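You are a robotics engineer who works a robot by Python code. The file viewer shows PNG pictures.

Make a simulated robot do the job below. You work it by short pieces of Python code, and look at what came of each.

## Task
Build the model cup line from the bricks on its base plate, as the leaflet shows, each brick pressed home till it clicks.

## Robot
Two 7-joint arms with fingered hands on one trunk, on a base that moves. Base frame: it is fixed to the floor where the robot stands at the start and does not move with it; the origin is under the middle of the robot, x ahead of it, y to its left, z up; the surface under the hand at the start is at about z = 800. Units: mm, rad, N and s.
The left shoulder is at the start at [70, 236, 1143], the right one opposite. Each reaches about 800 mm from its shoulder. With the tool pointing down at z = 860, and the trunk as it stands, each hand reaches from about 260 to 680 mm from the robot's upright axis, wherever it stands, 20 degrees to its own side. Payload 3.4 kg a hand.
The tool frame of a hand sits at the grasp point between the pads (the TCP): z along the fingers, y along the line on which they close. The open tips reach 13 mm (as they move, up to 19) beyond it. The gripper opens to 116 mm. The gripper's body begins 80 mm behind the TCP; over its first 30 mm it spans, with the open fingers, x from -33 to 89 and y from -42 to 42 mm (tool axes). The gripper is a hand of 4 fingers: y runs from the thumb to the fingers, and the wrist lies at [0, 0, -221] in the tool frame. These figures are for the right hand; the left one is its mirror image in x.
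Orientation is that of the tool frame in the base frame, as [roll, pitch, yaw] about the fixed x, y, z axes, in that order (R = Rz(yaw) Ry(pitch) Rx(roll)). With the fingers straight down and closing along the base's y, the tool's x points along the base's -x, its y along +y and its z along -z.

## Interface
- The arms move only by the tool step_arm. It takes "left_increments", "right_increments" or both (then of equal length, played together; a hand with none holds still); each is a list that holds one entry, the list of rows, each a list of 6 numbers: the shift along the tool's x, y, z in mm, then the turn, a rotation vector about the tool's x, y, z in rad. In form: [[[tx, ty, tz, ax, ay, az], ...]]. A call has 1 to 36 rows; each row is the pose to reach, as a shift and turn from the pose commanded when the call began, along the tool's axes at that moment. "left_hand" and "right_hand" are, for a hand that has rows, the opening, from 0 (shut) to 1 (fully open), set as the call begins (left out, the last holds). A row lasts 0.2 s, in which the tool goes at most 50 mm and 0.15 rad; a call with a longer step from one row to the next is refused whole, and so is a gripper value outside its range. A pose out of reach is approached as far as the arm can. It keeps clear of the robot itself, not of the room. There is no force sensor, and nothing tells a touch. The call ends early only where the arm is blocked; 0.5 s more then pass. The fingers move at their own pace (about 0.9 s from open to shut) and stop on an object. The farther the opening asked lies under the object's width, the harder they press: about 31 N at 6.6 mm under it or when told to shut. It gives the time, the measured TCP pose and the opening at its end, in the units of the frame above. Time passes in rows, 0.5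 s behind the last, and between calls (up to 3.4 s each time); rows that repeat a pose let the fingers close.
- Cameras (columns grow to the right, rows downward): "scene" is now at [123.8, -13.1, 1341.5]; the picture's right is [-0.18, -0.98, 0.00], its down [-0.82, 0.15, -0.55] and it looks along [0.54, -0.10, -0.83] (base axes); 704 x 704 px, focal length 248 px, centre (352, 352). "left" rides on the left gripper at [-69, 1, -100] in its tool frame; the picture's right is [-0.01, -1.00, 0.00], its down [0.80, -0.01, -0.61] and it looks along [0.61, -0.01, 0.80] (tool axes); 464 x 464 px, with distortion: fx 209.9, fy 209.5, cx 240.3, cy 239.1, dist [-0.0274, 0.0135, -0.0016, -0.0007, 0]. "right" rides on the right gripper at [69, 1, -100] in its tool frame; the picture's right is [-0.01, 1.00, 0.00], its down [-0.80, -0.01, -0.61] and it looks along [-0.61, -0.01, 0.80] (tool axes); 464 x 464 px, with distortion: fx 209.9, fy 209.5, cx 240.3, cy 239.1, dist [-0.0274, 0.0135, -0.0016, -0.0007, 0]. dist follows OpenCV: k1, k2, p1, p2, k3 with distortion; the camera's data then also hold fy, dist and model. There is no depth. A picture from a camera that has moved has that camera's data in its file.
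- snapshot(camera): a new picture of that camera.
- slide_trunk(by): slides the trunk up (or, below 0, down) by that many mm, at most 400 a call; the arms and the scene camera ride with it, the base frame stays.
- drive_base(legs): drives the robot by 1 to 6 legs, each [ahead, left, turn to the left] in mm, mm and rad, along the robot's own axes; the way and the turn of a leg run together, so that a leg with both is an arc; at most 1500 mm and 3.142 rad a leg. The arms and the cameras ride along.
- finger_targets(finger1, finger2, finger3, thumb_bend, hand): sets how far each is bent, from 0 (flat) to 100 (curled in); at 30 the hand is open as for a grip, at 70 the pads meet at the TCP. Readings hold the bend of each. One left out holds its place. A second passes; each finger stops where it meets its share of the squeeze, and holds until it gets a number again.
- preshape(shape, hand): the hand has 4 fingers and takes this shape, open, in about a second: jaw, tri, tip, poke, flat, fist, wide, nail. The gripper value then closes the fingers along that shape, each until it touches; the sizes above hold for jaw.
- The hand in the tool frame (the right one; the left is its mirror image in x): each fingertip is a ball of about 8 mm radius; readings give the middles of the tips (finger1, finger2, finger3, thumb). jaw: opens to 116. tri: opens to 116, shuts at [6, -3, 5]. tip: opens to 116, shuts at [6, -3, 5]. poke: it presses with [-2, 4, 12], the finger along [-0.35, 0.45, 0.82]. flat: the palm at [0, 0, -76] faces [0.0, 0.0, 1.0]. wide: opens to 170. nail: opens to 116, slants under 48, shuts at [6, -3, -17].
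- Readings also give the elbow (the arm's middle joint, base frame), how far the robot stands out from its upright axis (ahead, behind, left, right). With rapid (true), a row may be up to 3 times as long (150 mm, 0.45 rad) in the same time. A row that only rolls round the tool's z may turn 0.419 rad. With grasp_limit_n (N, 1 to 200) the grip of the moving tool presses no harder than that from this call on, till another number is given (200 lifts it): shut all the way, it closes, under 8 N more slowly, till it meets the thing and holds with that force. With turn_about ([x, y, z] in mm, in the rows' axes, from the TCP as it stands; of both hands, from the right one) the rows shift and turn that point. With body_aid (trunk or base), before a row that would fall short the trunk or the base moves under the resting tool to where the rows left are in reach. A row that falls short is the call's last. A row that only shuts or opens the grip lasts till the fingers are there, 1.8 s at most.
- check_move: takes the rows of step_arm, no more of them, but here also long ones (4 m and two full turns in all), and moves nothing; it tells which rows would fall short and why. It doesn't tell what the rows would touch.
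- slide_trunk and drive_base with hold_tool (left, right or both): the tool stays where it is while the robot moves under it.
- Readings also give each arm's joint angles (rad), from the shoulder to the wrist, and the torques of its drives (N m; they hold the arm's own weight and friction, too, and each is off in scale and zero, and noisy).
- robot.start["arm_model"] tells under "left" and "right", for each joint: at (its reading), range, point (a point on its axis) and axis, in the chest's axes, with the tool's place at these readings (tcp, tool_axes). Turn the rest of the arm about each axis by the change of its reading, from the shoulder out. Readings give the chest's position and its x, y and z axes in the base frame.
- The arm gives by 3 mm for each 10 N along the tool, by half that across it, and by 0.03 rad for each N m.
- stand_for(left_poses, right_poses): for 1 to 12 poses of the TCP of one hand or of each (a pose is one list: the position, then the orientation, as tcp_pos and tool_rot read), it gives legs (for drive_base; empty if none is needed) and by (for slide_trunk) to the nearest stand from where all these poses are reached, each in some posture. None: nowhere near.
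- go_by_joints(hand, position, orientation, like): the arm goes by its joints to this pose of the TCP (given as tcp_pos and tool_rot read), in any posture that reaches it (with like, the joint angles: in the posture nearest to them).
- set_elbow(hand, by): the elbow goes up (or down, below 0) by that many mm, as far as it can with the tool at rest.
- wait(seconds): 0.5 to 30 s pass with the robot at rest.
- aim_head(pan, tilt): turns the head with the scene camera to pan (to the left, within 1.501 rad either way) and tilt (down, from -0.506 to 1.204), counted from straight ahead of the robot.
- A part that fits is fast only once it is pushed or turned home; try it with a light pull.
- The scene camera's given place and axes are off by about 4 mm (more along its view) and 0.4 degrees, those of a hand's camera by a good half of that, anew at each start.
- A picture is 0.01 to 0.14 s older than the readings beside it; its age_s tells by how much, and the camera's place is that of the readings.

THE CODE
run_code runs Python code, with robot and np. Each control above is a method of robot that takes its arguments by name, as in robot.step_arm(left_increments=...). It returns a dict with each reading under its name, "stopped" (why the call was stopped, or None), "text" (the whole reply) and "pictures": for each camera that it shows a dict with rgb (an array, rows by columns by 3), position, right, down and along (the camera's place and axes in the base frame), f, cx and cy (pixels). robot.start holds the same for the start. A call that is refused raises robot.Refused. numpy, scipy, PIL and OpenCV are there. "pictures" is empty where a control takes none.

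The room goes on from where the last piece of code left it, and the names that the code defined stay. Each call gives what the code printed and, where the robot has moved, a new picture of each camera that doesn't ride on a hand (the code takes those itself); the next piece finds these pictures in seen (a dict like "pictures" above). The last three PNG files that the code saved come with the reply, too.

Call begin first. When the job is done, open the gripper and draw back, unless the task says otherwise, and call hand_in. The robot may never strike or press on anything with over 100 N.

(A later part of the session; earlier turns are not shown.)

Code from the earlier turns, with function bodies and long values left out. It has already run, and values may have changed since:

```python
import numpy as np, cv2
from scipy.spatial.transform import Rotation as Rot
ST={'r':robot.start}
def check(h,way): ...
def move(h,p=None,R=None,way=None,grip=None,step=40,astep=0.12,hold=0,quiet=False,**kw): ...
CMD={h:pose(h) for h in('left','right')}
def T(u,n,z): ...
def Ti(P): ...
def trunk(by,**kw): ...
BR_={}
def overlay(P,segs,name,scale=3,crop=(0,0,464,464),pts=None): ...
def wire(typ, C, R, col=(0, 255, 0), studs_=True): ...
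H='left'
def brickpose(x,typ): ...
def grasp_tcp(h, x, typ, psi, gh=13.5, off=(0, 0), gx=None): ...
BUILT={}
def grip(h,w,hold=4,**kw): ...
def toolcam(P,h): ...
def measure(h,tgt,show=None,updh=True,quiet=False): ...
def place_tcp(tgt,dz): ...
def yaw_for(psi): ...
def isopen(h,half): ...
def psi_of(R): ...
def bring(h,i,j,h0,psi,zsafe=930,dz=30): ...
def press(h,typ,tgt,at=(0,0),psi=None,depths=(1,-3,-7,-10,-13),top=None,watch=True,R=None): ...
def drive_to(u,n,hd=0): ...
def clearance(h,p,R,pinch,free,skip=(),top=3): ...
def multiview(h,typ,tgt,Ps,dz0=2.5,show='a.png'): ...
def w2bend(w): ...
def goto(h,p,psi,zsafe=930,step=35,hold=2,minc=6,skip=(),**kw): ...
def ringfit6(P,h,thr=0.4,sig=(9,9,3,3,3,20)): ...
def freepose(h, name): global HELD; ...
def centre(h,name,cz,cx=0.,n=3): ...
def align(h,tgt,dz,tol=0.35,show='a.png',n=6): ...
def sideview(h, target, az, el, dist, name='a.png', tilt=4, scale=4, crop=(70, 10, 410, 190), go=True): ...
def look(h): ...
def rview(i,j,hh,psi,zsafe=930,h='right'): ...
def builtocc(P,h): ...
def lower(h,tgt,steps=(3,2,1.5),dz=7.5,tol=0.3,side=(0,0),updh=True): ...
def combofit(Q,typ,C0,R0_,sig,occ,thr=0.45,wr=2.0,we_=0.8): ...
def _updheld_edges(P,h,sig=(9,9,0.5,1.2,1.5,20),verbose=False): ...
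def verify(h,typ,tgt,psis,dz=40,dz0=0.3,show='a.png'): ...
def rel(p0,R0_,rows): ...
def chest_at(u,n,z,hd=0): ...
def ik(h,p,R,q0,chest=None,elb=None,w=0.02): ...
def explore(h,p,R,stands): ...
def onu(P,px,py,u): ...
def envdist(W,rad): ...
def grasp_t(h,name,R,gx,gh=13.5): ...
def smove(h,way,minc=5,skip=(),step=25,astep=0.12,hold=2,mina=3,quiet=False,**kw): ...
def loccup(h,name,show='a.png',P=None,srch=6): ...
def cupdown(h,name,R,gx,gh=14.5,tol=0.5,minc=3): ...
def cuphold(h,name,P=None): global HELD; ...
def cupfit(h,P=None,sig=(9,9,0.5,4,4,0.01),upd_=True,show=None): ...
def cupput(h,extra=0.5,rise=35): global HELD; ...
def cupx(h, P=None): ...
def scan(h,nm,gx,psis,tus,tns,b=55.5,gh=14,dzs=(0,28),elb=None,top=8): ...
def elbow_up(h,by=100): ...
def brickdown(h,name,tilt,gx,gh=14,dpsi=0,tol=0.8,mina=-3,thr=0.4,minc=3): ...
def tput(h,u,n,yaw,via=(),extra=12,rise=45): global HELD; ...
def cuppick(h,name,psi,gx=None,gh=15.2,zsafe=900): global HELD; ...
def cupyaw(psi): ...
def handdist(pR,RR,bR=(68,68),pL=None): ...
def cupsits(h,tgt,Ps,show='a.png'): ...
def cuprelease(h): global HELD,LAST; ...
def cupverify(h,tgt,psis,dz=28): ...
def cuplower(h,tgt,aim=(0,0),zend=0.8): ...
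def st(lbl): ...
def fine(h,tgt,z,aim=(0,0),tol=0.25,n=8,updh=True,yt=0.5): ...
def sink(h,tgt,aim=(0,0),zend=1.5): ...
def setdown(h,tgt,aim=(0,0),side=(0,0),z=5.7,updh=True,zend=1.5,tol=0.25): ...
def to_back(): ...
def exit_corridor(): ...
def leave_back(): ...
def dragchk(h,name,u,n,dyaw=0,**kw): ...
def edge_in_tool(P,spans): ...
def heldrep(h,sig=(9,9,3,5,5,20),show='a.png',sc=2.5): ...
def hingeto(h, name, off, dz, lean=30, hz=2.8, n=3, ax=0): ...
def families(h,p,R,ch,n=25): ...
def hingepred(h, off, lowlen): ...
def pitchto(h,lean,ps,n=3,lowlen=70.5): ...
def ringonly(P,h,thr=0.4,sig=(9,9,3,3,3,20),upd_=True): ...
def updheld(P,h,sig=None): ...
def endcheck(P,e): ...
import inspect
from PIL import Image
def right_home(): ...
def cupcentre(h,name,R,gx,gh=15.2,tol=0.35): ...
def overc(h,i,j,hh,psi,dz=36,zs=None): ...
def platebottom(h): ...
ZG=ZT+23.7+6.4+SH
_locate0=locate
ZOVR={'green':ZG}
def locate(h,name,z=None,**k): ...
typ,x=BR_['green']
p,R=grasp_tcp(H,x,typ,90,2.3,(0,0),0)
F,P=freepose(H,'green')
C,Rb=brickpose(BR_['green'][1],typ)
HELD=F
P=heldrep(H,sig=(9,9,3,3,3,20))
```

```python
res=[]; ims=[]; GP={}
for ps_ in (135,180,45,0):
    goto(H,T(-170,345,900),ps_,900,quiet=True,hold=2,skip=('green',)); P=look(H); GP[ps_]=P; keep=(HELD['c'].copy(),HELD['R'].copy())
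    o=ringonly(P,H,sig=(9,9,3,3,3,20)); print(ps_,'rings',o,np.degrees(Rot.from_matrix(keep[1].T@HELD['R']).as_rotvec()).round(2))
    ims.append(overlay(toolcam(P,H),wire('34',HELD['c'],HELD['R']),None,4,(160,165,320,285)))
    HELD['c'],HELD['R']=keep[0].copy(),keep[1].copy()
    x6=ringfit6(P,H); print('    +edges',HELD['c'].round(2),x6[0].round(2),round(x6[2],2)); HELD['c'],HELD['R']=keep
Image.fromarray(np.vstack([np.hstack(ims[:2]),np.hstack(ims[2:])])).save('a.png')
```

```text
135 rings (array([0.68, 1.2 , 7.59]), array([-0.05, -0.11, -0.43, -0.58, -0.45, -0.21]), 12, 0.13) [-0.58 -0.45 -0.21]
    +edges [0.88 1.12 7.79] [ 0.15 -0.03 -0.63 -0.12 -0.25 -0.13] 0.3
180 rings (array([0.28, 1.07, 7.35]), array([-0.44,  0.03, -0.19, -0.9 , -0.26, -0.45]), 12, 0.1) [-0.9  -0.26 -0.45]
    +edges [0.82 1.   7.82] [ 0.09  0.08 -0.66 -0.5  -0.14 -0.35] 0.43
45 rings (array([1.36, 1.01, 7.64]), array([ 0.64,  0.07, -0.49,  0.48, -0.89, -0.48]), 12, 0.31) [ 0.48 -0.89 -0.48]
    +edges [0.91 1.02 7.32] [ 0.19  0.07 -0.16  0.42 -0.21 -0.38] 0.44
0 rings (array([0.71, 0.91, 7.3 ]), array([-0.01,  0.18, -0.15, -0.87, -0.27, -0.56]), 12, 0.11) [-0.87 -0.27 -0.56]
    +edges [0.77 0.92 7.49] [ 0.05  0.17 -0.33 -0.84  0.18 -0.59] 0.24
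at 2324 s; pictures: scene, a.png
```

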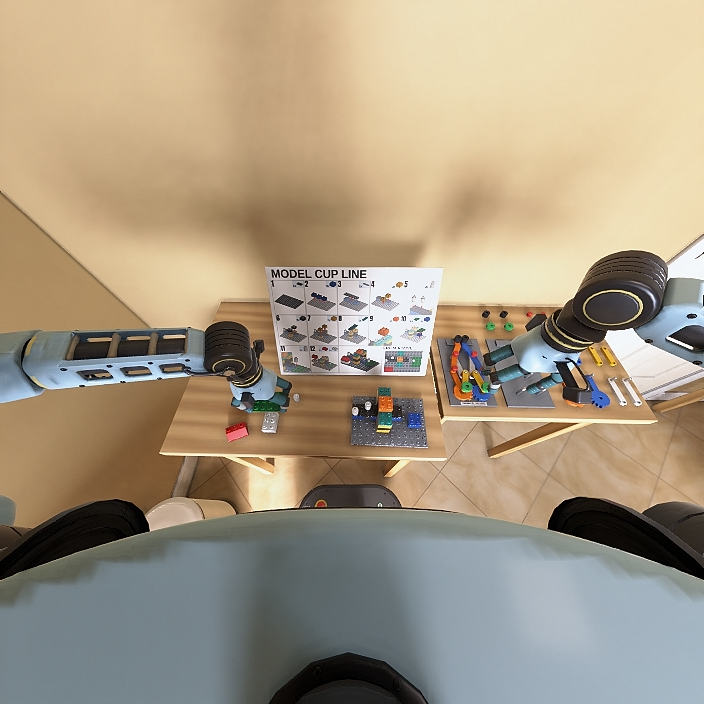

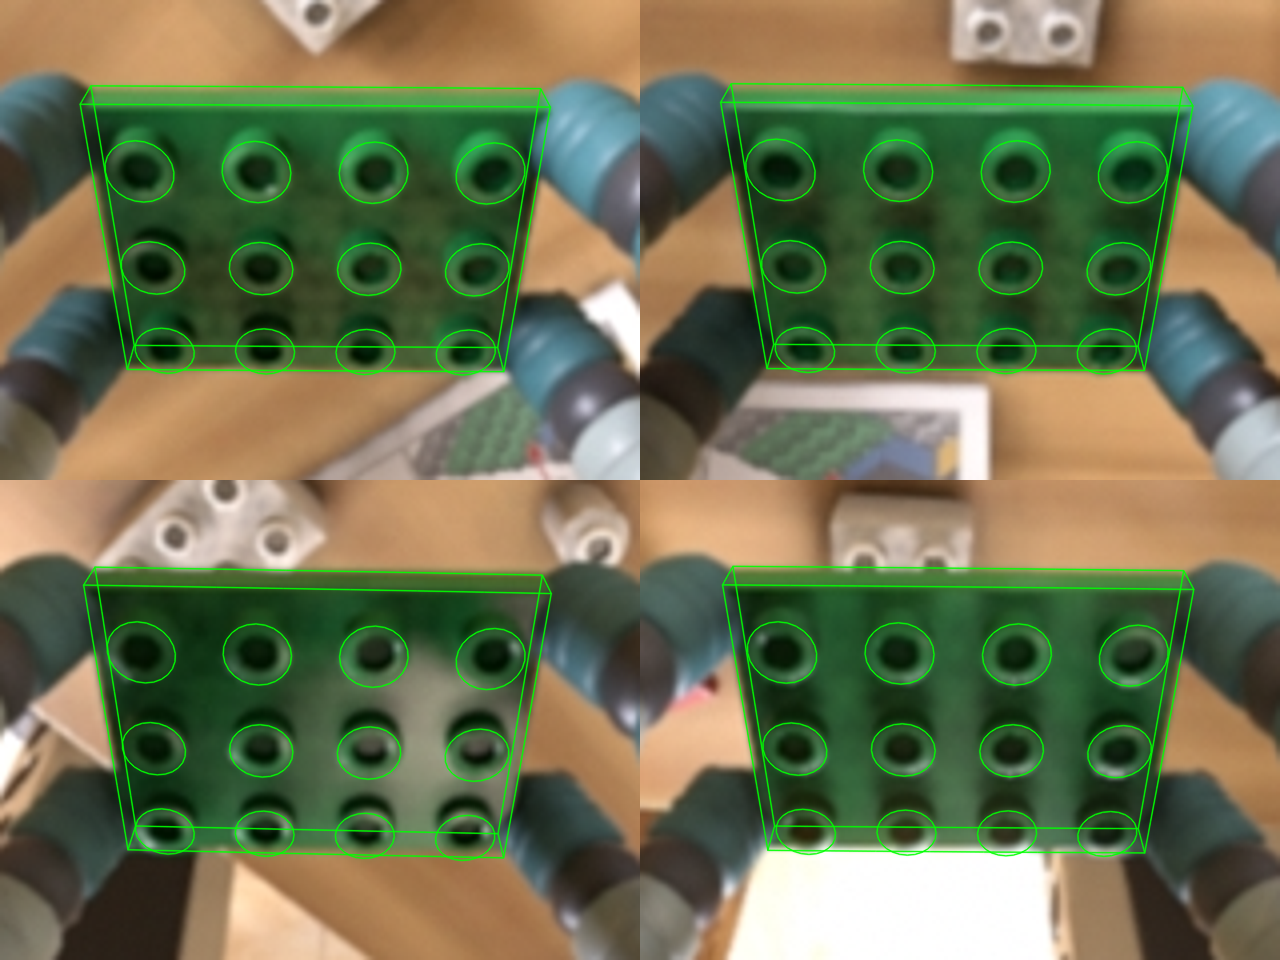

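```python
HELD['c']=np.array([0.68,1.04,7.55]); HELD['R']=HELD['R']@Rot.from_rotvec(np.radians([-0.65,-0.2,-0.38])).as_matrix()
_upd3=updheld; FREEZE=[True]
def updheld(P,h,sig=None):
    if not FREEZE[0]: _upd3(P,h,sig)
ZOVR.clear()
goto(H,T(-120,345,965),90,965,quiet=True,skip=('green',))
drive_to(88,5); trunk(1222-ST['r']['chest position'][2])
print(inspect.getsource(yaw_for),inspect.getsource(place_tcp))
tg=(10.5,4,19.2,0); p,R=place_tcp(tg,0); print(psi_of(R),Ti(p),check(H,[(T(0,340,945),R),(p+[0,0,110],R),(p+[0,0,30],R),(p-[0,0,8],R)])[:200])
print(clearance(H,p,R,w2bend(64),w2bend(64),('green',),4),clearance(H,p,R,w2bend(76),w2bend(76),('green',),4))
```

```text
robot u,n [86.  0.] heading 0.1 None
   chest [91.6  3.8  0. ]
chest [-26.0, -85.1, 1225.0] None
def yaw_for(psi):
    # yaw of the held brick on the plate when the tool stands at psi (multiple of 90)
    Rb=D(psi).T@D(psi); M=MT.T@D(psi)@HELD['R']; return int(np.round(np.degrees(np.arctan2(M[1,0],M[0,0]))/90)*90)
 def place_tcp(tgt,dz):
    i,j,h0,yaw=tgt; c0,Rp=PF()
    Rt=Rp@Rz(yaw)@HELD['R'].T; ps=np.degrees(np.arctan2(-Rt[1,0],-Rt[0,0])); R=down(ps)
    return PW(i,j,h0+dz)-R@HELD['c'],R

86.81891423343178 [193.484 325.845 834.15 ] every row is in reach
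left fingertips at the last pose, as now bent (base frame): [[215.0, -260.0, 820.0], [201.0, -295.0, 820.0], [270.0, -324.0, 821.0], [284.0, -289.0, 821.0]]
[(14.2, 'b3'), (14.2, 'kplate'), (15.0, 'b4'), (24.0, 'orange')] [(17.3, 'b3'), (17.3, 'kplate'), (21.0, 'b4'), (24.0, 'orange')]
at 2330 s; pictures: scene
```

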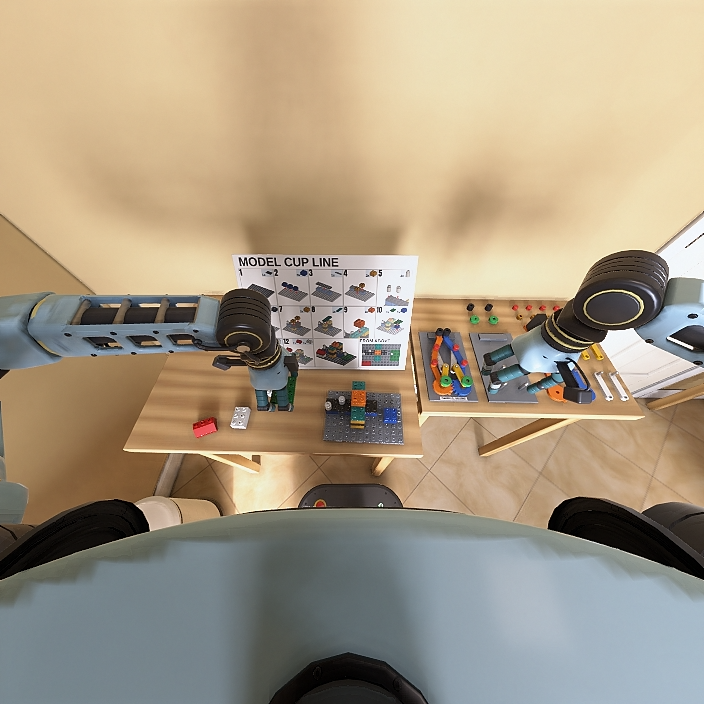

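```python
tgt=bring(H,10.5,4,19.2,90,zsafe=940,dz=28)
e,rv=align(H,tgt,22)
```

```text
(10.5, 4, 19.2, 0) clearance [(14.5, 'b4'), (17.1, 'b3'), (17.1, 'kplate')]
left at [ 244.2 -293.4  862.2] err [ 2.4 -1.6  0.1] rot err [ 0.003 -0.001 -0.001] w 58.4
  plate [122.7 327.9 808.7] -3.1 studs 23 / 52 rms 0.27
  brick-target [-0.16  3.56 26.96] rot [ 0.1 -0.9 -0.1] lag z 0.1
  plate [122.7 327.9 808.7] -3.1 studs 23 / 52 rms 0.27
  brick-target [-0.16  3.56 26.96] rot [ 0.1 -0.9 -0.1] lag z 0.1
  brick-target [-0.01  0.24 22.88] rot [-0.  -0.3 -0.1] lag z -0.9
at 2335 s; pictures: scene, a.png
```

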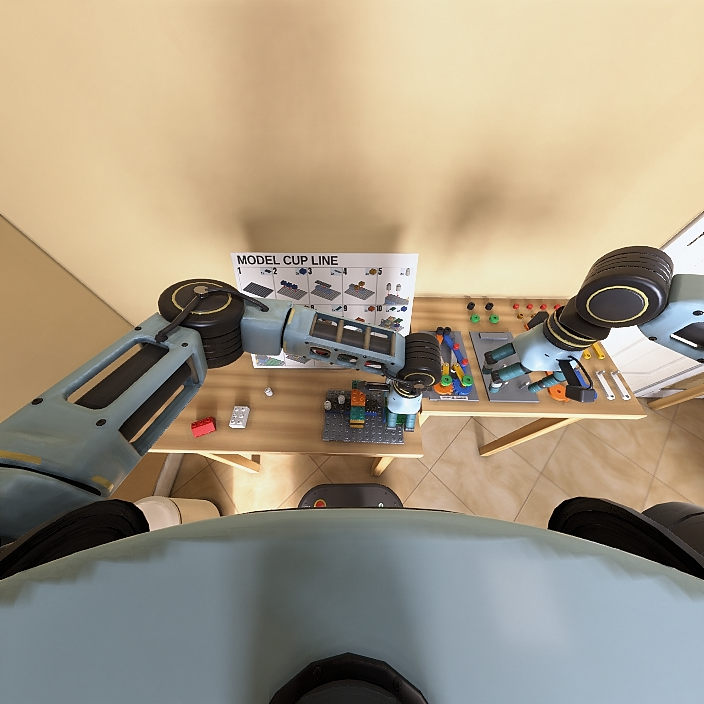

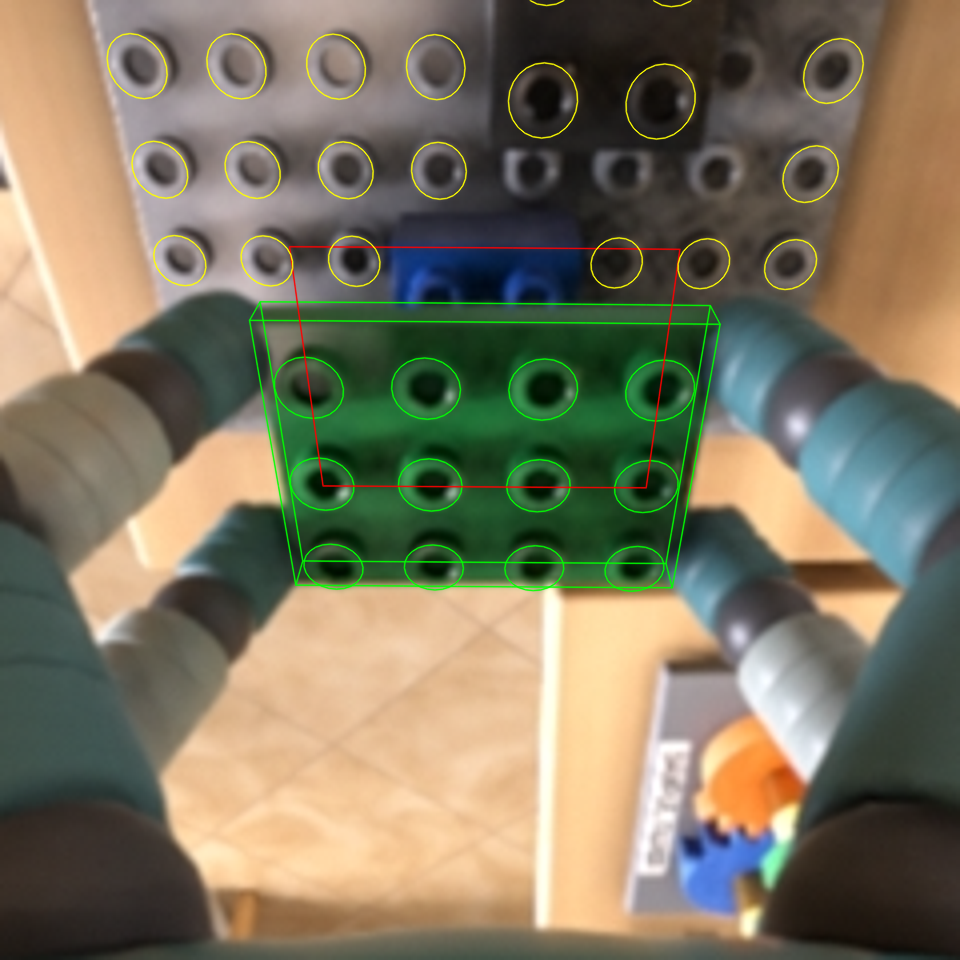

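```python
e=setdown(H,tgt,zend=1.8); print(e, ST['r']['left_joint torques'][:4])
P=look(H); print(ringonly(P,H,upd_=False))
```

```text
brick-target [-0.01  0.23 22.88] rot [-0.  -0.3 -0.1] lag z -0.9
  brick-target [-0.2  -0.21 10.5 ] rot [-0.  -0.3 -0.1] lag z 0.4
  brick-target [-0.22 -0.31  8.96] rot [ 0.  -0.3 -0.1] lag z -1.0
  brick-target [-0.22 -0.31  8.96] rot [ 0.  -0.3 -0.1] lag z -1.0
  brick-target [0.1  0.54 6.63] rot [ 0.  -0.3 -0.1] lag z -1.0
  brick-target [ 0.15 -0.53  5.98] rot [ 0.  -0.3 -0.1] lag z -2.2
  brick-target [ 0.13 -0.46  5.99] rot [ 0.1 -0.3 -0.1] lag z -2.2
  brick-target [0.02 0.24 5.87] rot [ 0.  -0.3 -0.1] lag z -0.6
  brick-target [0.01 0.24 5.88] rot [ 0.1 -0.3 -0.1] lag z -0.6
  brick-target [-0.1   0.25  4.79] rot [ 0.1 -0.3 -0.1] lag z -1.1
  brick-target [-0.19  0.2   3.21] rot [ 0.1 -0.3 -0.1] lag z -0.5
  brick-target [ 0.23 -0.19  2.84] rot [-0.2 -0.6 -0.3] lag z 0.2
  brick-target [ 0.29 -0.22  2.21] rot [-0.1 -0.5 -0.2] lag z 0.4
[ 0.289 -0.223  2.208] [10.07, -2.15, 5.17, 1.57]
(array([0.4 , 0.98, 6.99]), array([-0.28,  0.06,  0.57, -0.6 ,  0.67,  0.15]), 12, 0.2)
at 2345 s; pictures: scene, a.png
```

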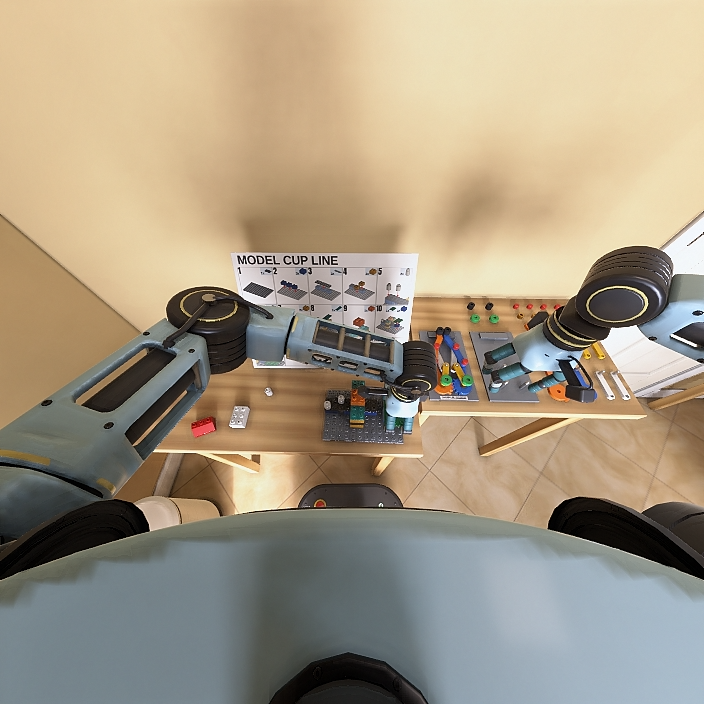

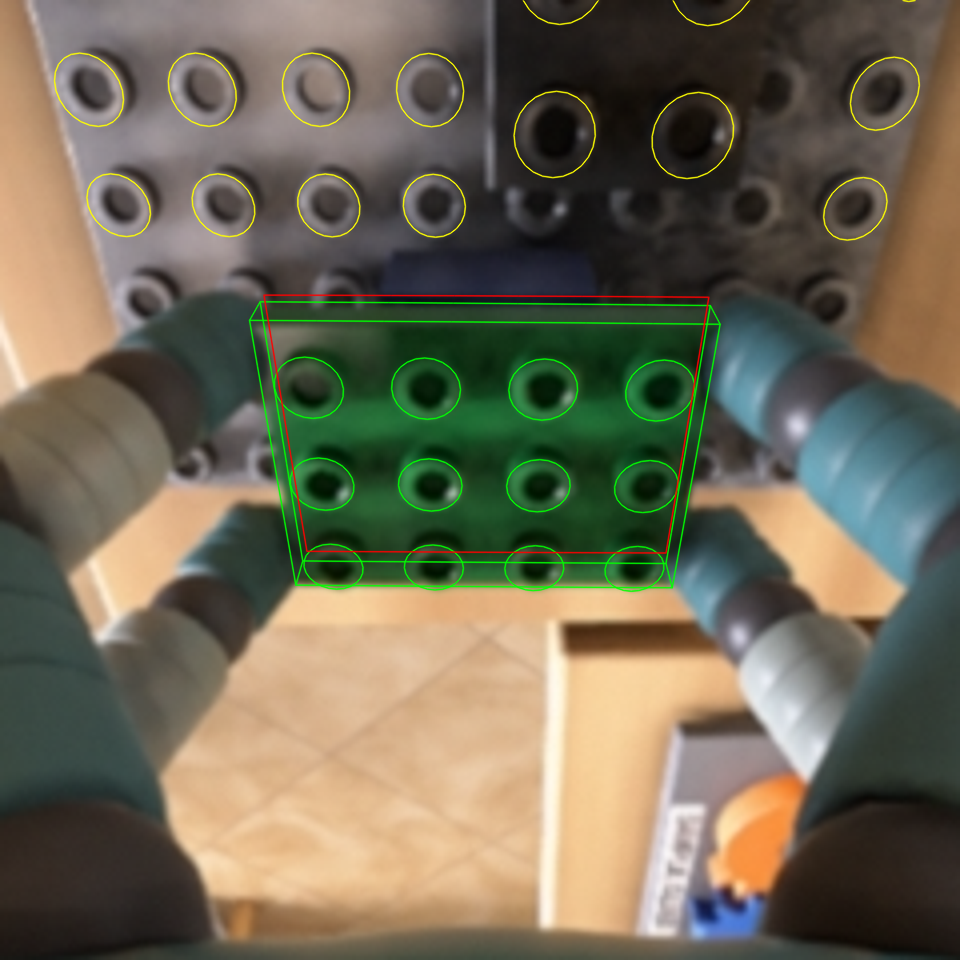

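```python
for k in range(3):
    move(H,CMD[H][0]-[0,0,1.1],step=1.5,hold=3,quiet=True)
    e,rv,P=measure(H,tgt,'a.png',quiet=True); o=ringonly(P,H,upd_=False); print('   slip',o[1],'true z',round(e[2]+o[1][2],2),ST['r']['left_joint torques'][:4])
    if o[1][2]>1.6: break
```

```text
brick-target [ 0.31 -0.23  2.02] rot [-0.1 -0.5 -0.2] lag z 1.3
   slip [-0.28  0.04  0.68 -0.61  0.63  0.17] true z 2.7 [9.56, -2.05, 4.9, 2.28]
  brick-target [ 0.32 -0.19  1.59] rot [-0.1 -0.5 -0.2] lag z 1.2
   slip [-0.16  0.07  0.79 -0.63  0.66  0.16] true z 2.38 [8.92, -1.49, 4.41, 2.11]
  brick-target [ 0.35 -0.24  1.1 ] rot [-0.  -0.5 -0.2] lag z 1.7
   slip [-0.26  0.07  1.08 -0.59  1.08  0.13] true z 2.18 [8.4, -2.06, 3.68, 1.79]
at 2348 s; pictures: scene, a.png
```

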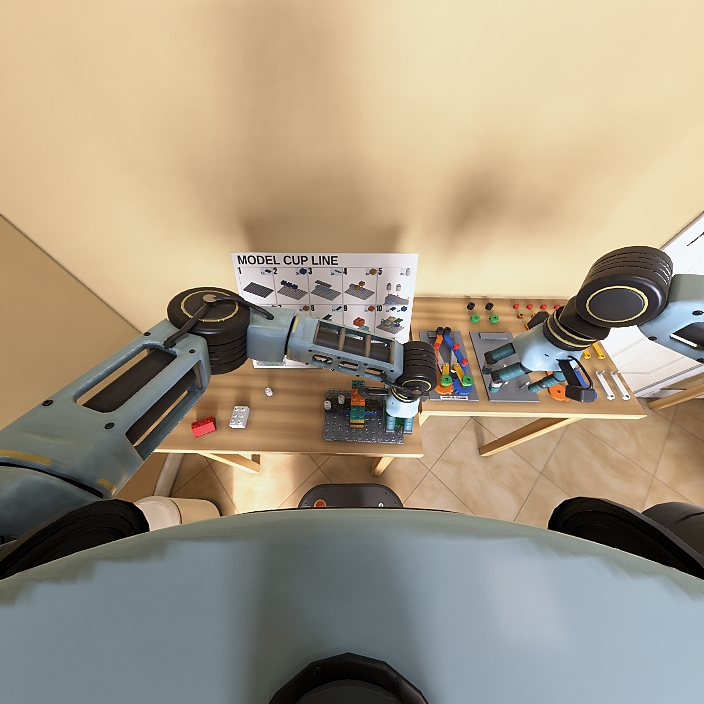

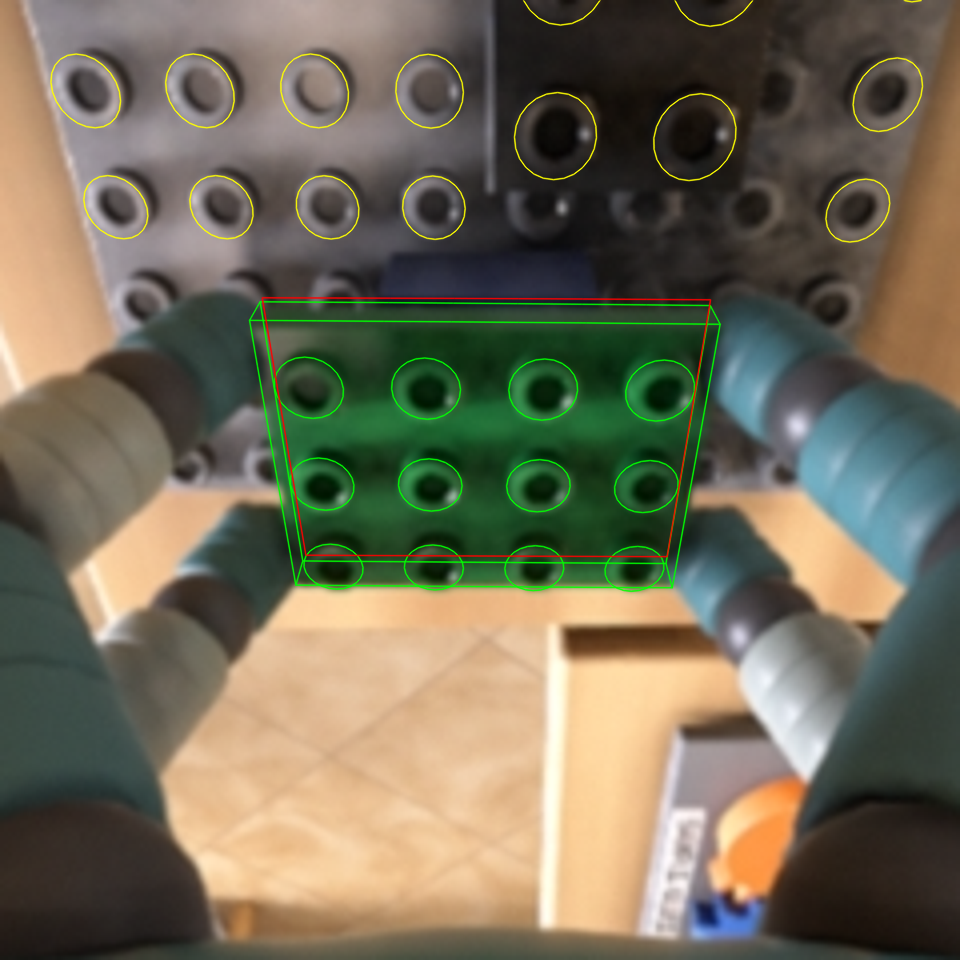

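```python
for k in range(4):
    move(H,CMD[H][0]-[0,0,1.0],step=1.5,hold=3,quiet=True)
    e,rv,P=measure(H,tgt,'a.png',quiet=True); o=ringonly(P,H,upd_=False); print('   slip',o[1],'true z',round(e[2]+o[1][2],2),ST['r']['left_joint torques'][:4])
    if o[1][2]>1.5 or abs(o[1][4])>2.2 or e[2]+o[1][2]<0.6: break
```

```text
brick-target [ 0.38 -0.01  0.16] rot [-0.1 -0.4 -0.2] lag z 2.0
   slip [-0.23 -0.11  1.38  0.17  2.12  0.2 ] true z 1.54 [7.32, -2.27, 3.65, 2.25]
  brick-target [ 0.42 -0.01 -0.18] rot [-0.  -0.4 -0.2] lag z 2.7
   slip [-0.26 -0.07  1.59  0.33  2.18  0.19] true z 1.41 [7.74, -1.72, 3.41, 2.36]
at 2350 s; pictures: scene, a.png
```

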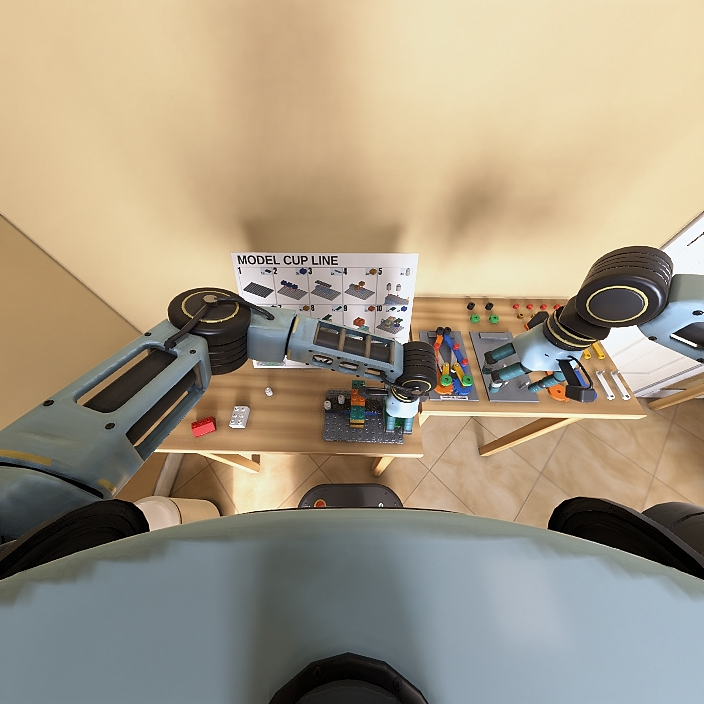

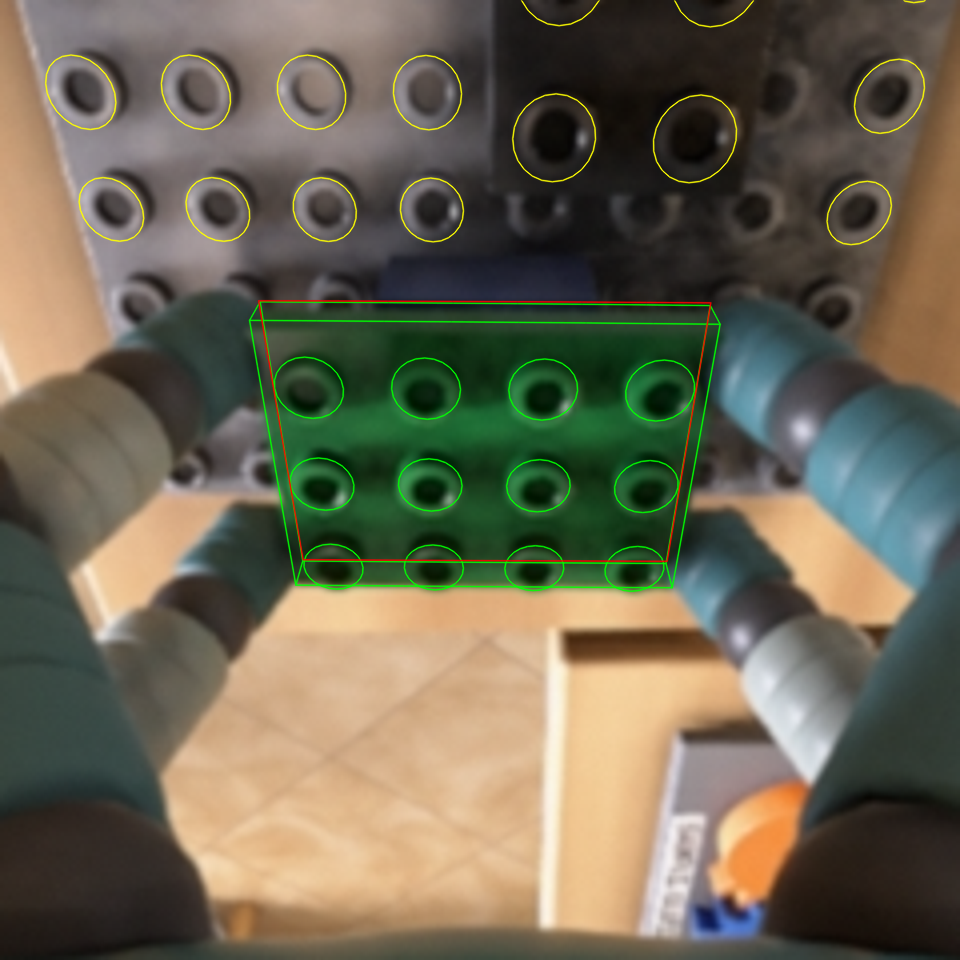

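```python
move(H,CMD[H][0]+[0,0,3.5],step=1.5,hold=2,quiet=True)
grip(H,78,hold=4); assert isopen(H,32); LAST=HELD; HELD={}; FREEZE[0]=False
move(H,CMD[H][0]+[0,0,38],step=8,hold=3,quiet=True); grip(H,44,hold=3); P1=look(H)
P2=overc(H,10.5,4,25.6,135); P3=overc(H,10.5,4,25.6,110)
e,rv=multiview(H,'34',tgt,[P1,P2,P3],1.5,'a.png')
```

```text
grip 78 -> 77.2 [[-18.6, 47.1, 3.9], [19.9, 47.5, 4.9], [18.7, -46.4, 4.1], [-18.2, -46.4, 4.0]] z 834.2
grip 44 -> 43.2 [[-19.1, 30.2, 5.0], [19.8, 29.0, 4.7], [18.5, -29.1, 5.0], [-19.5, -29.8, 4.9]] z 871.5
  views 3 edges [0.12 0.4  1.02] rot [1.2 2.8 0.2] rms 0.52 | rings [ 0.11 -0.18  1.93] [2.4, 2.6, 2.1, 3.1, 1.6, 2.0, 1.9, 2.2, 1.3, 1.2, 1.3, 1.6]
at 2361 s; pictures: scene, a.png
```

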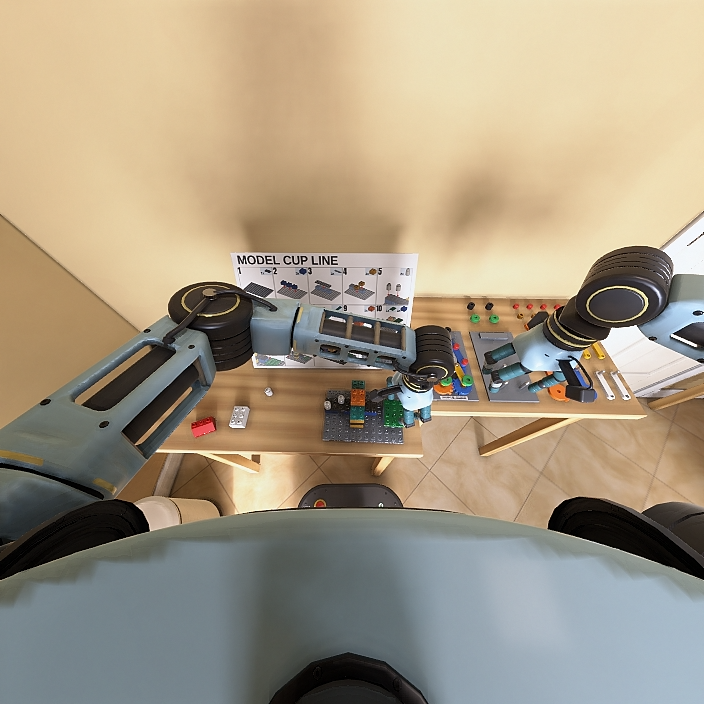

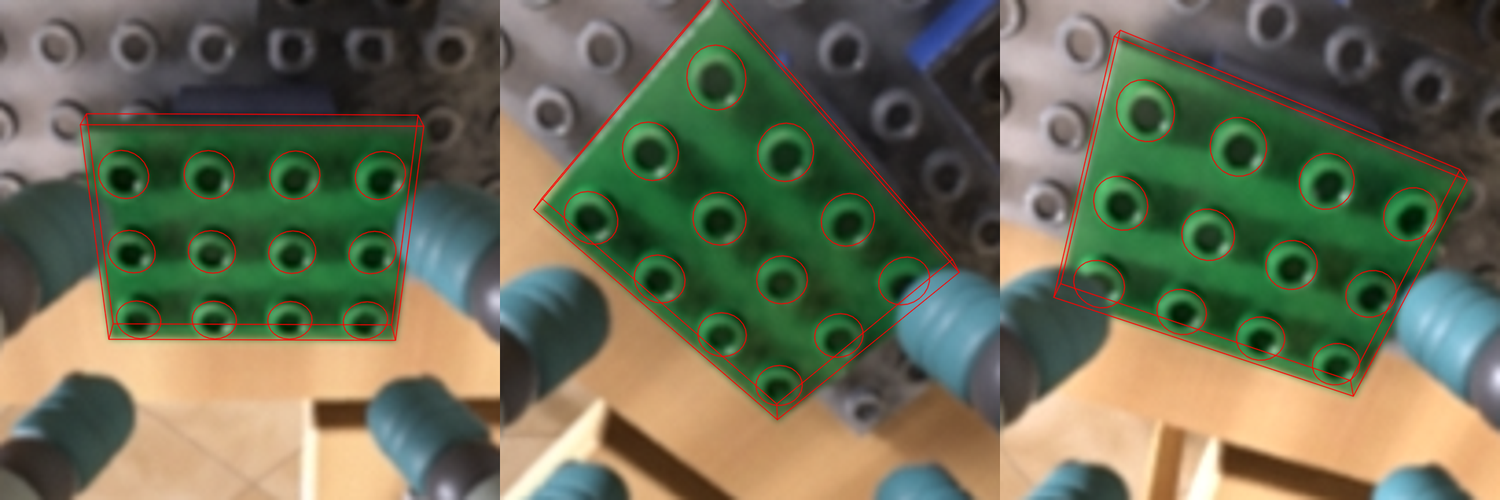

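```python
overc(H,10,4,25.6,90)
press(H,'34',tgt,at=(-0.55,0),psi=90,watch=False); grip(H,44)
Ps=[overc(H,10.5,4,25.6,ps) for ps in (90,110,135)]
e,rv=multiview(H,'34',tgt,Ps,0.3,'a.png')
```

```text
press 1 z-z0 2.9 [9.29, -1.71, 5.32, 1.48] [0.3 0.3]
 press -3 z-z0 -0.1 [8.12, -1.35, 3.45, 1.02] [-0.7  0.1]
 press -7 z-z0 -0.8 [6.94, -1.0, 1.07, 0.33] [-0.8  0.3]
 press -10 z-z0 -1.2 [4.8, -0.07, -0.77, -0.79] [-0.8 -0.1]
 press -13 z-z0 -2.2 [3.74, 0.88, -2.31, -1.15] [-0.5 -1.9]
grip 44 -> 43.2 [[-19.6, 29.8, 5.0], [19.5, 29.7, 4.6], [19.0, -28.8, 5.5], [-19.1, -29.5, 5.3]] z 865.3
  views 3 edges [ 0.57  0.55 -1.8 ] rot [1.7 0.2 0.9] rms 0.63 | rings [-0.04  0.03 -0.77] [0.1, -1.1, -0.9, -2.4, -0.2, -0.8, -1.3, -0.3, -0.3, -0.2, -0.7, -1.1]
at 2378 s; pictures: scene, a.png
```

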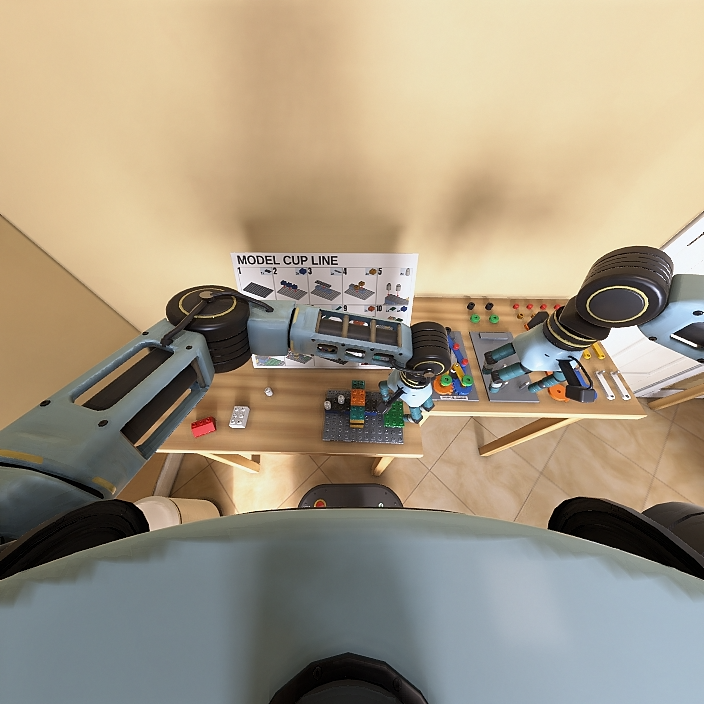

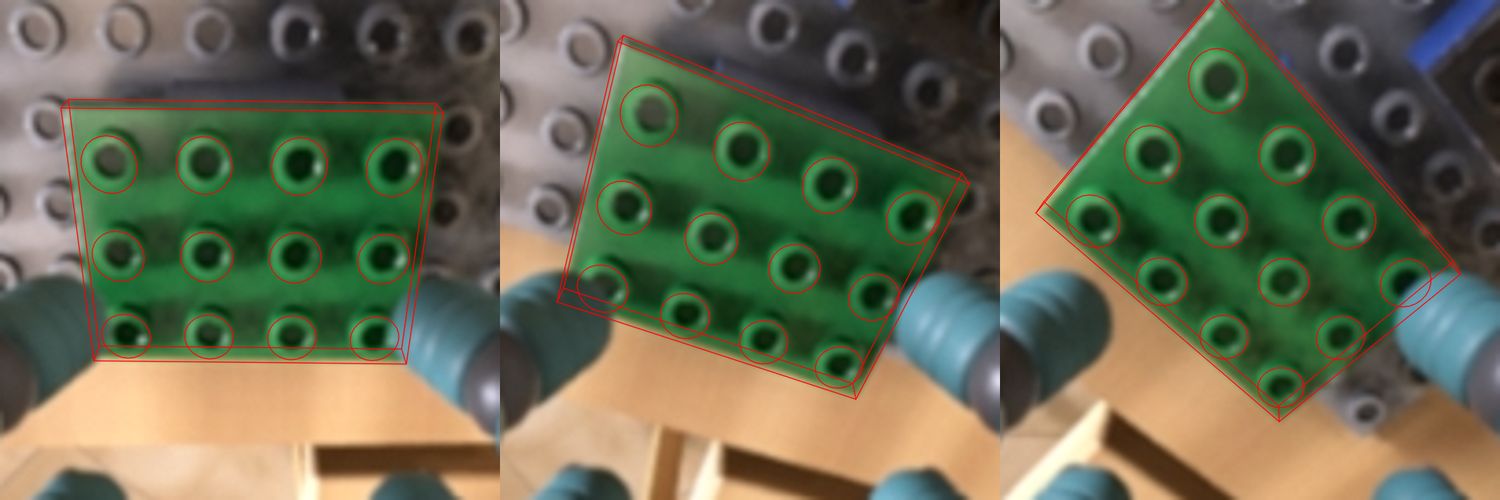

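```python
BUILT['green']=('34',10.5,4,19.2,0)
print(BR_['c3'])
```

```text
('cup', array([-124.214,  388.83 ,  824.7  ,    0.   ]))
at 2378 s; pictures: none, as the robot has not moved
```

```python
goto(H,T(60,345,945),87,945,quiet=True)
ok=cuppick(H,'c3',87,zsafe=945); print(ok)
```

```text
[(33.9, 'white'), (40.6, 'leaflet'), (103.1, 'c1')]
c3 ring [-124.65  387.37] 0.82 edges [-124.57  387.69  800.99] 0.31 51
left at [-105.6  386.9  823.4] hand path (35.2, 'white') arm path (141.9, 'leaflet') arm now (140.6, 'leaflet') elbow [-351.  243. 1162.]
c3 ring [-125.16  388.9 ] 0.74 edges [-124.23  388.82  799.82] 0.41 47
  off [-0.65 -0.94  2.2 ]
c3 ring [-123.14  388.79] 0.75 edges [-122.79  388.78  800.88] 0.48 45
  off [0.9  0.02 1.6 ]
c3 ring [-124.76  388.18] 0.74 edges [-123.85  388.27  799.95] 0.48 46
  off [-0.71 -0.15 -0.8 ]
c3 ring [-123.09  387.82] 0.73 edges [-122.29  387.88  800.47] 0.54 45
  off [-0.16 -0.27 -0.4 ]
in hand [-19.2   -0.3   19.76]
grip 19 -> 18.6 [[-19.3, 17.5, 4.4], [18.6, 17.0, 4.6], [19.3, -17.1, 5.4], [-17.5, -18.2, 5.2]] z 820.8
  ring shift [ 0.17  0.28 -0.  ] 0.75
grip 15 -> 14.4 [[-19.5, 13.8, 3.8], [19.4, 10.4, 3.0], [19.4, -10.0, 2.7], [-18.2, -14.8, 3.7]] z 820.8
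  ring shift [ 0.22 -0.19 -0.  ] 0.67
grip 11.5 -> 12.7 [[-19.7, 12.8, 4.8], [19.0, 8.2, 3.0], [19.8, -8.7, 2.0], [-18.2, -14.8, 3.7]] z 820.8
  ring shift [ 0.05  0.09 -0.  ] 0.69
lifted [-0.24 -0.07 -0.  ] 0.63 [-19.153  -0.211  19.761]
True
at 2395 s; pictures: scene, a.png, b.png
```

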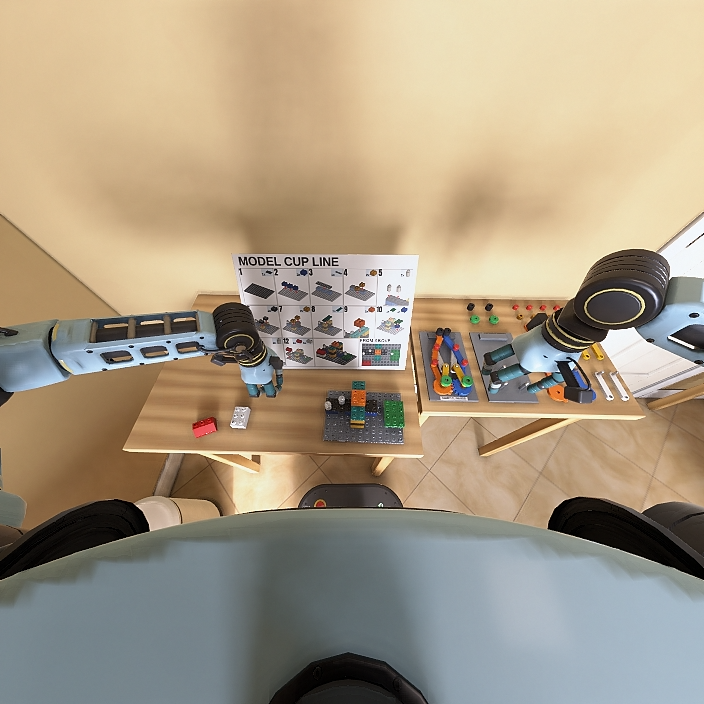

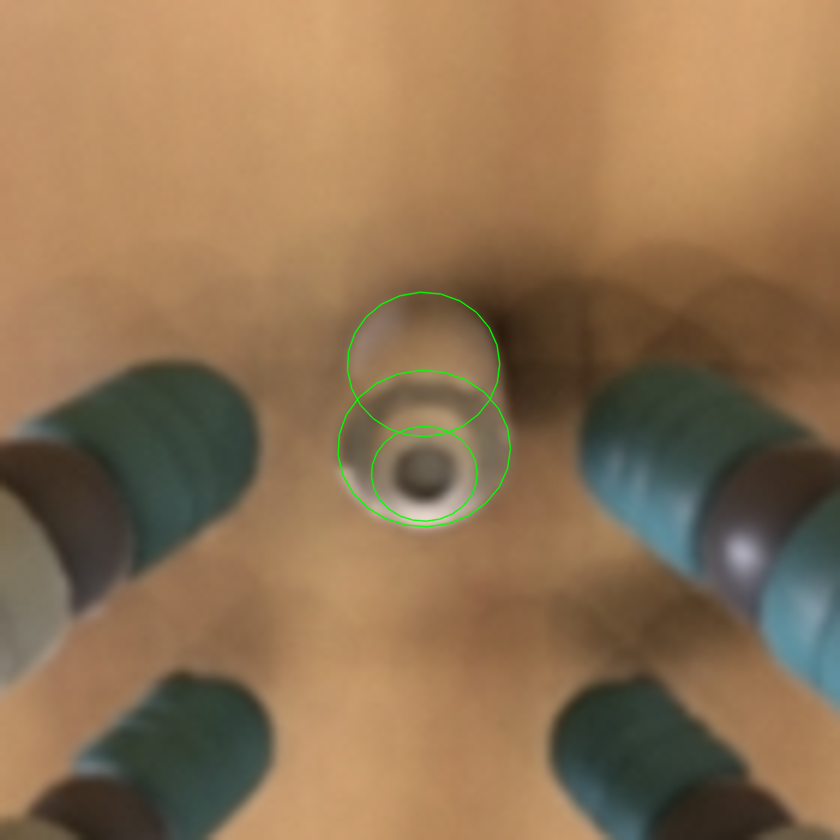

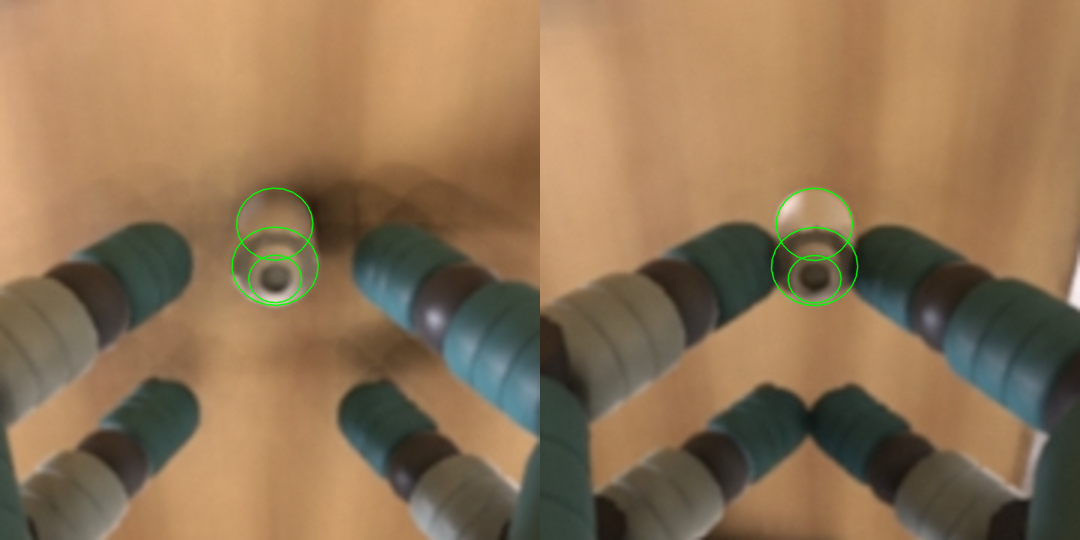

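```python
cupyaw(90)
tgt=bring(H,9.5,4.5,25.6,90,zsafe=945,dz=25)
e,rv=align(H,tgt,9); print(HELD['c'],cupx(H)[:2])
```

```text
(9.5, 4.5, 25.6, 0) clearance [(2.3, 'green'), (8.7, 'b4'), (18.2, 'kplate')]
left at [ 247.3 -297.2  877.7] err [ 2.6 -0.  -0.1] rot err [-0.002  0.001  0.001] w 10.2
  held [-19.69  -0.22  19.79] x [-0.5  0.  -0.   0.1 -0.2  0.  -0.3] rms 0.39 1
  plate [122.1 327.8 809.4] -2.98 studs 25 / 60 rms 0.3
  brick-target [-1.49  1.1  23.01] rot [ 0.1 -0.5  0. ] lag z -0.1
  plate [122.1 327.8 809.4] -2.98 studs 26 / 60 rms 0.3
  brick-target [-1.49  1.11 22.99] rot [ 0.1 -0.4  0. ] lag z -0.1
  brick-target [ 0.51 -0.19 11.95] rot [-0.5 -0.5  0. ] lag z -2.2
  brick-target [ 0.37 -0.2   9.43] rot [-0.5 -0.5  0.1] lag z -2.5
  brick-target [ 0.26 -0.16  9.85] rot [-0.4 -0.5  0.1] lag z -2.1
[-19.972   0.116  19.787] (array([-0.14, -0.07, -0.  ]), 0.7)
at 2403 s; pictures: scene, a.png
```

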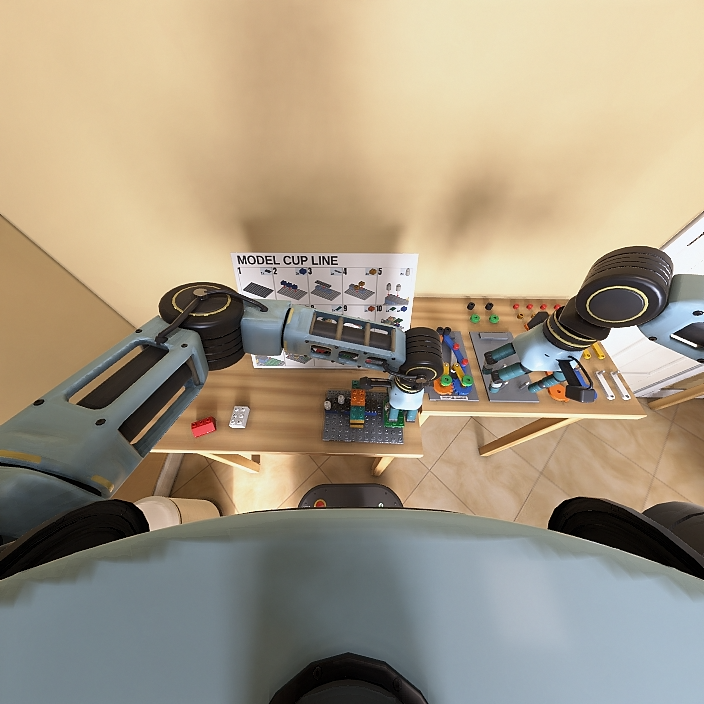

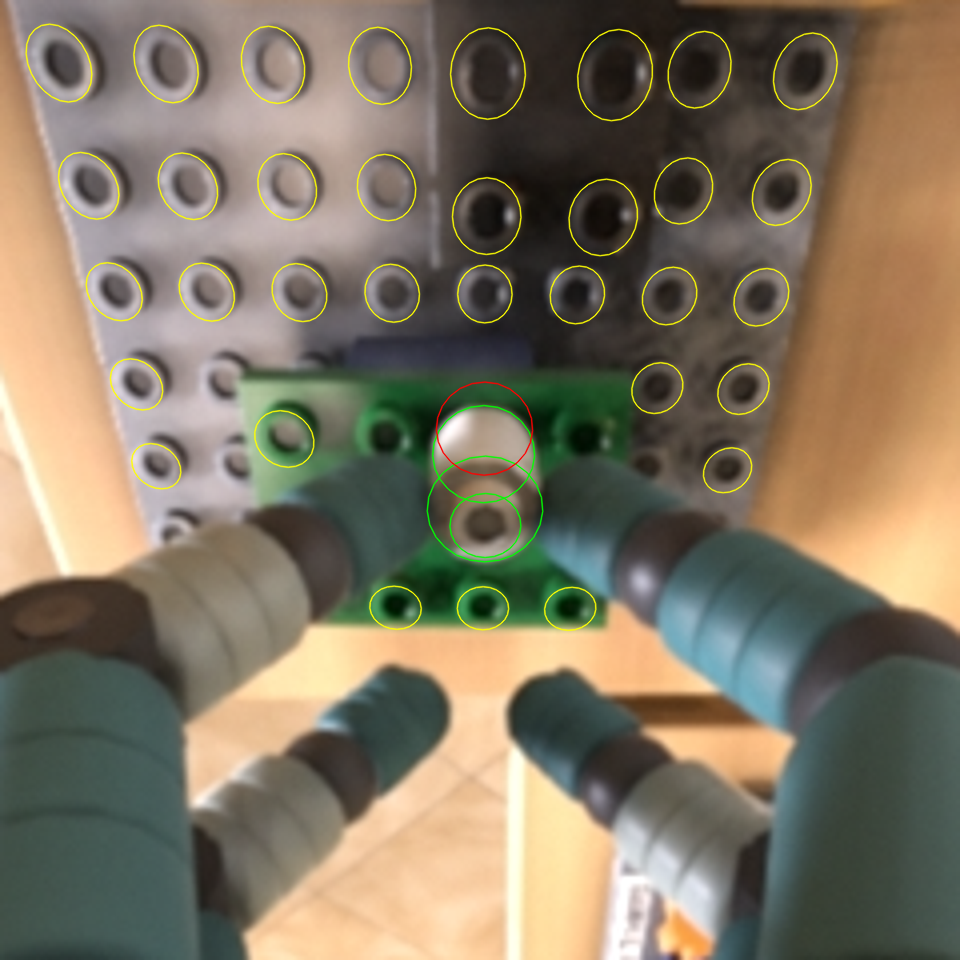

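```python
aim=(-0.55,0)
e,P=fine(H,tgt,5.9,aim); print(HELD['c'])
e=cuplower(H,tgt,aim)
```

```text
brick-target [ 0.31 -0.16  9.85] rot [-0.4 -0.5  0.1] lag z -2.1
  brick-target [-0.35 -0.19  7.16] rot [-0.4 -0.5  0.1] lag z -0.4
  brick-target [-0.45 -0.3   6.24] rot [-0.4 -0.5  0.1] lag z -1.9
[-19.907   0.128  19.789]
  brick-target [-0.44 -0.31  6.26] rot [-0.5 -0.5  0. ] lag z -1.9
  brick-target [-0.49 -0.39  5.38] rot [-0.4 -0.5  0. ] lag z -0.6
    ring shift [0.02 0.01] 0.69 cup height if upright on stud 4.5
  brick-target [-0.6   0.22  4.56] rot [-0.4 -0.5  0. ] lag z -2.0
    ring shift [0.   0.03] 0.69 cup height if upright on stud 3.4
  brick-target [-0.63  0.04  3.39] rot [-0.4 -0.4  0.1] lag z -1.5
    ring shift [0.4  0.13] 0.74 cup height if upright on stud 2.9
  brick-target [-0.76  0.11  2.3 ] rot [-0.5 -0.7  0. ] lag z -0.9
    ring shift [0.85 0.2 ] 0.72 cup height if upright on stud 2.5
  brick-target [-0.78 -0.08  0.99] rot [-0.6 -0.8  0. ] lag z -2.0
    ring shift [0.88 0.15] 0.74 cup height if upright on stud 1.2
at 2411 s; pictures: scene, a.png, b.png
```

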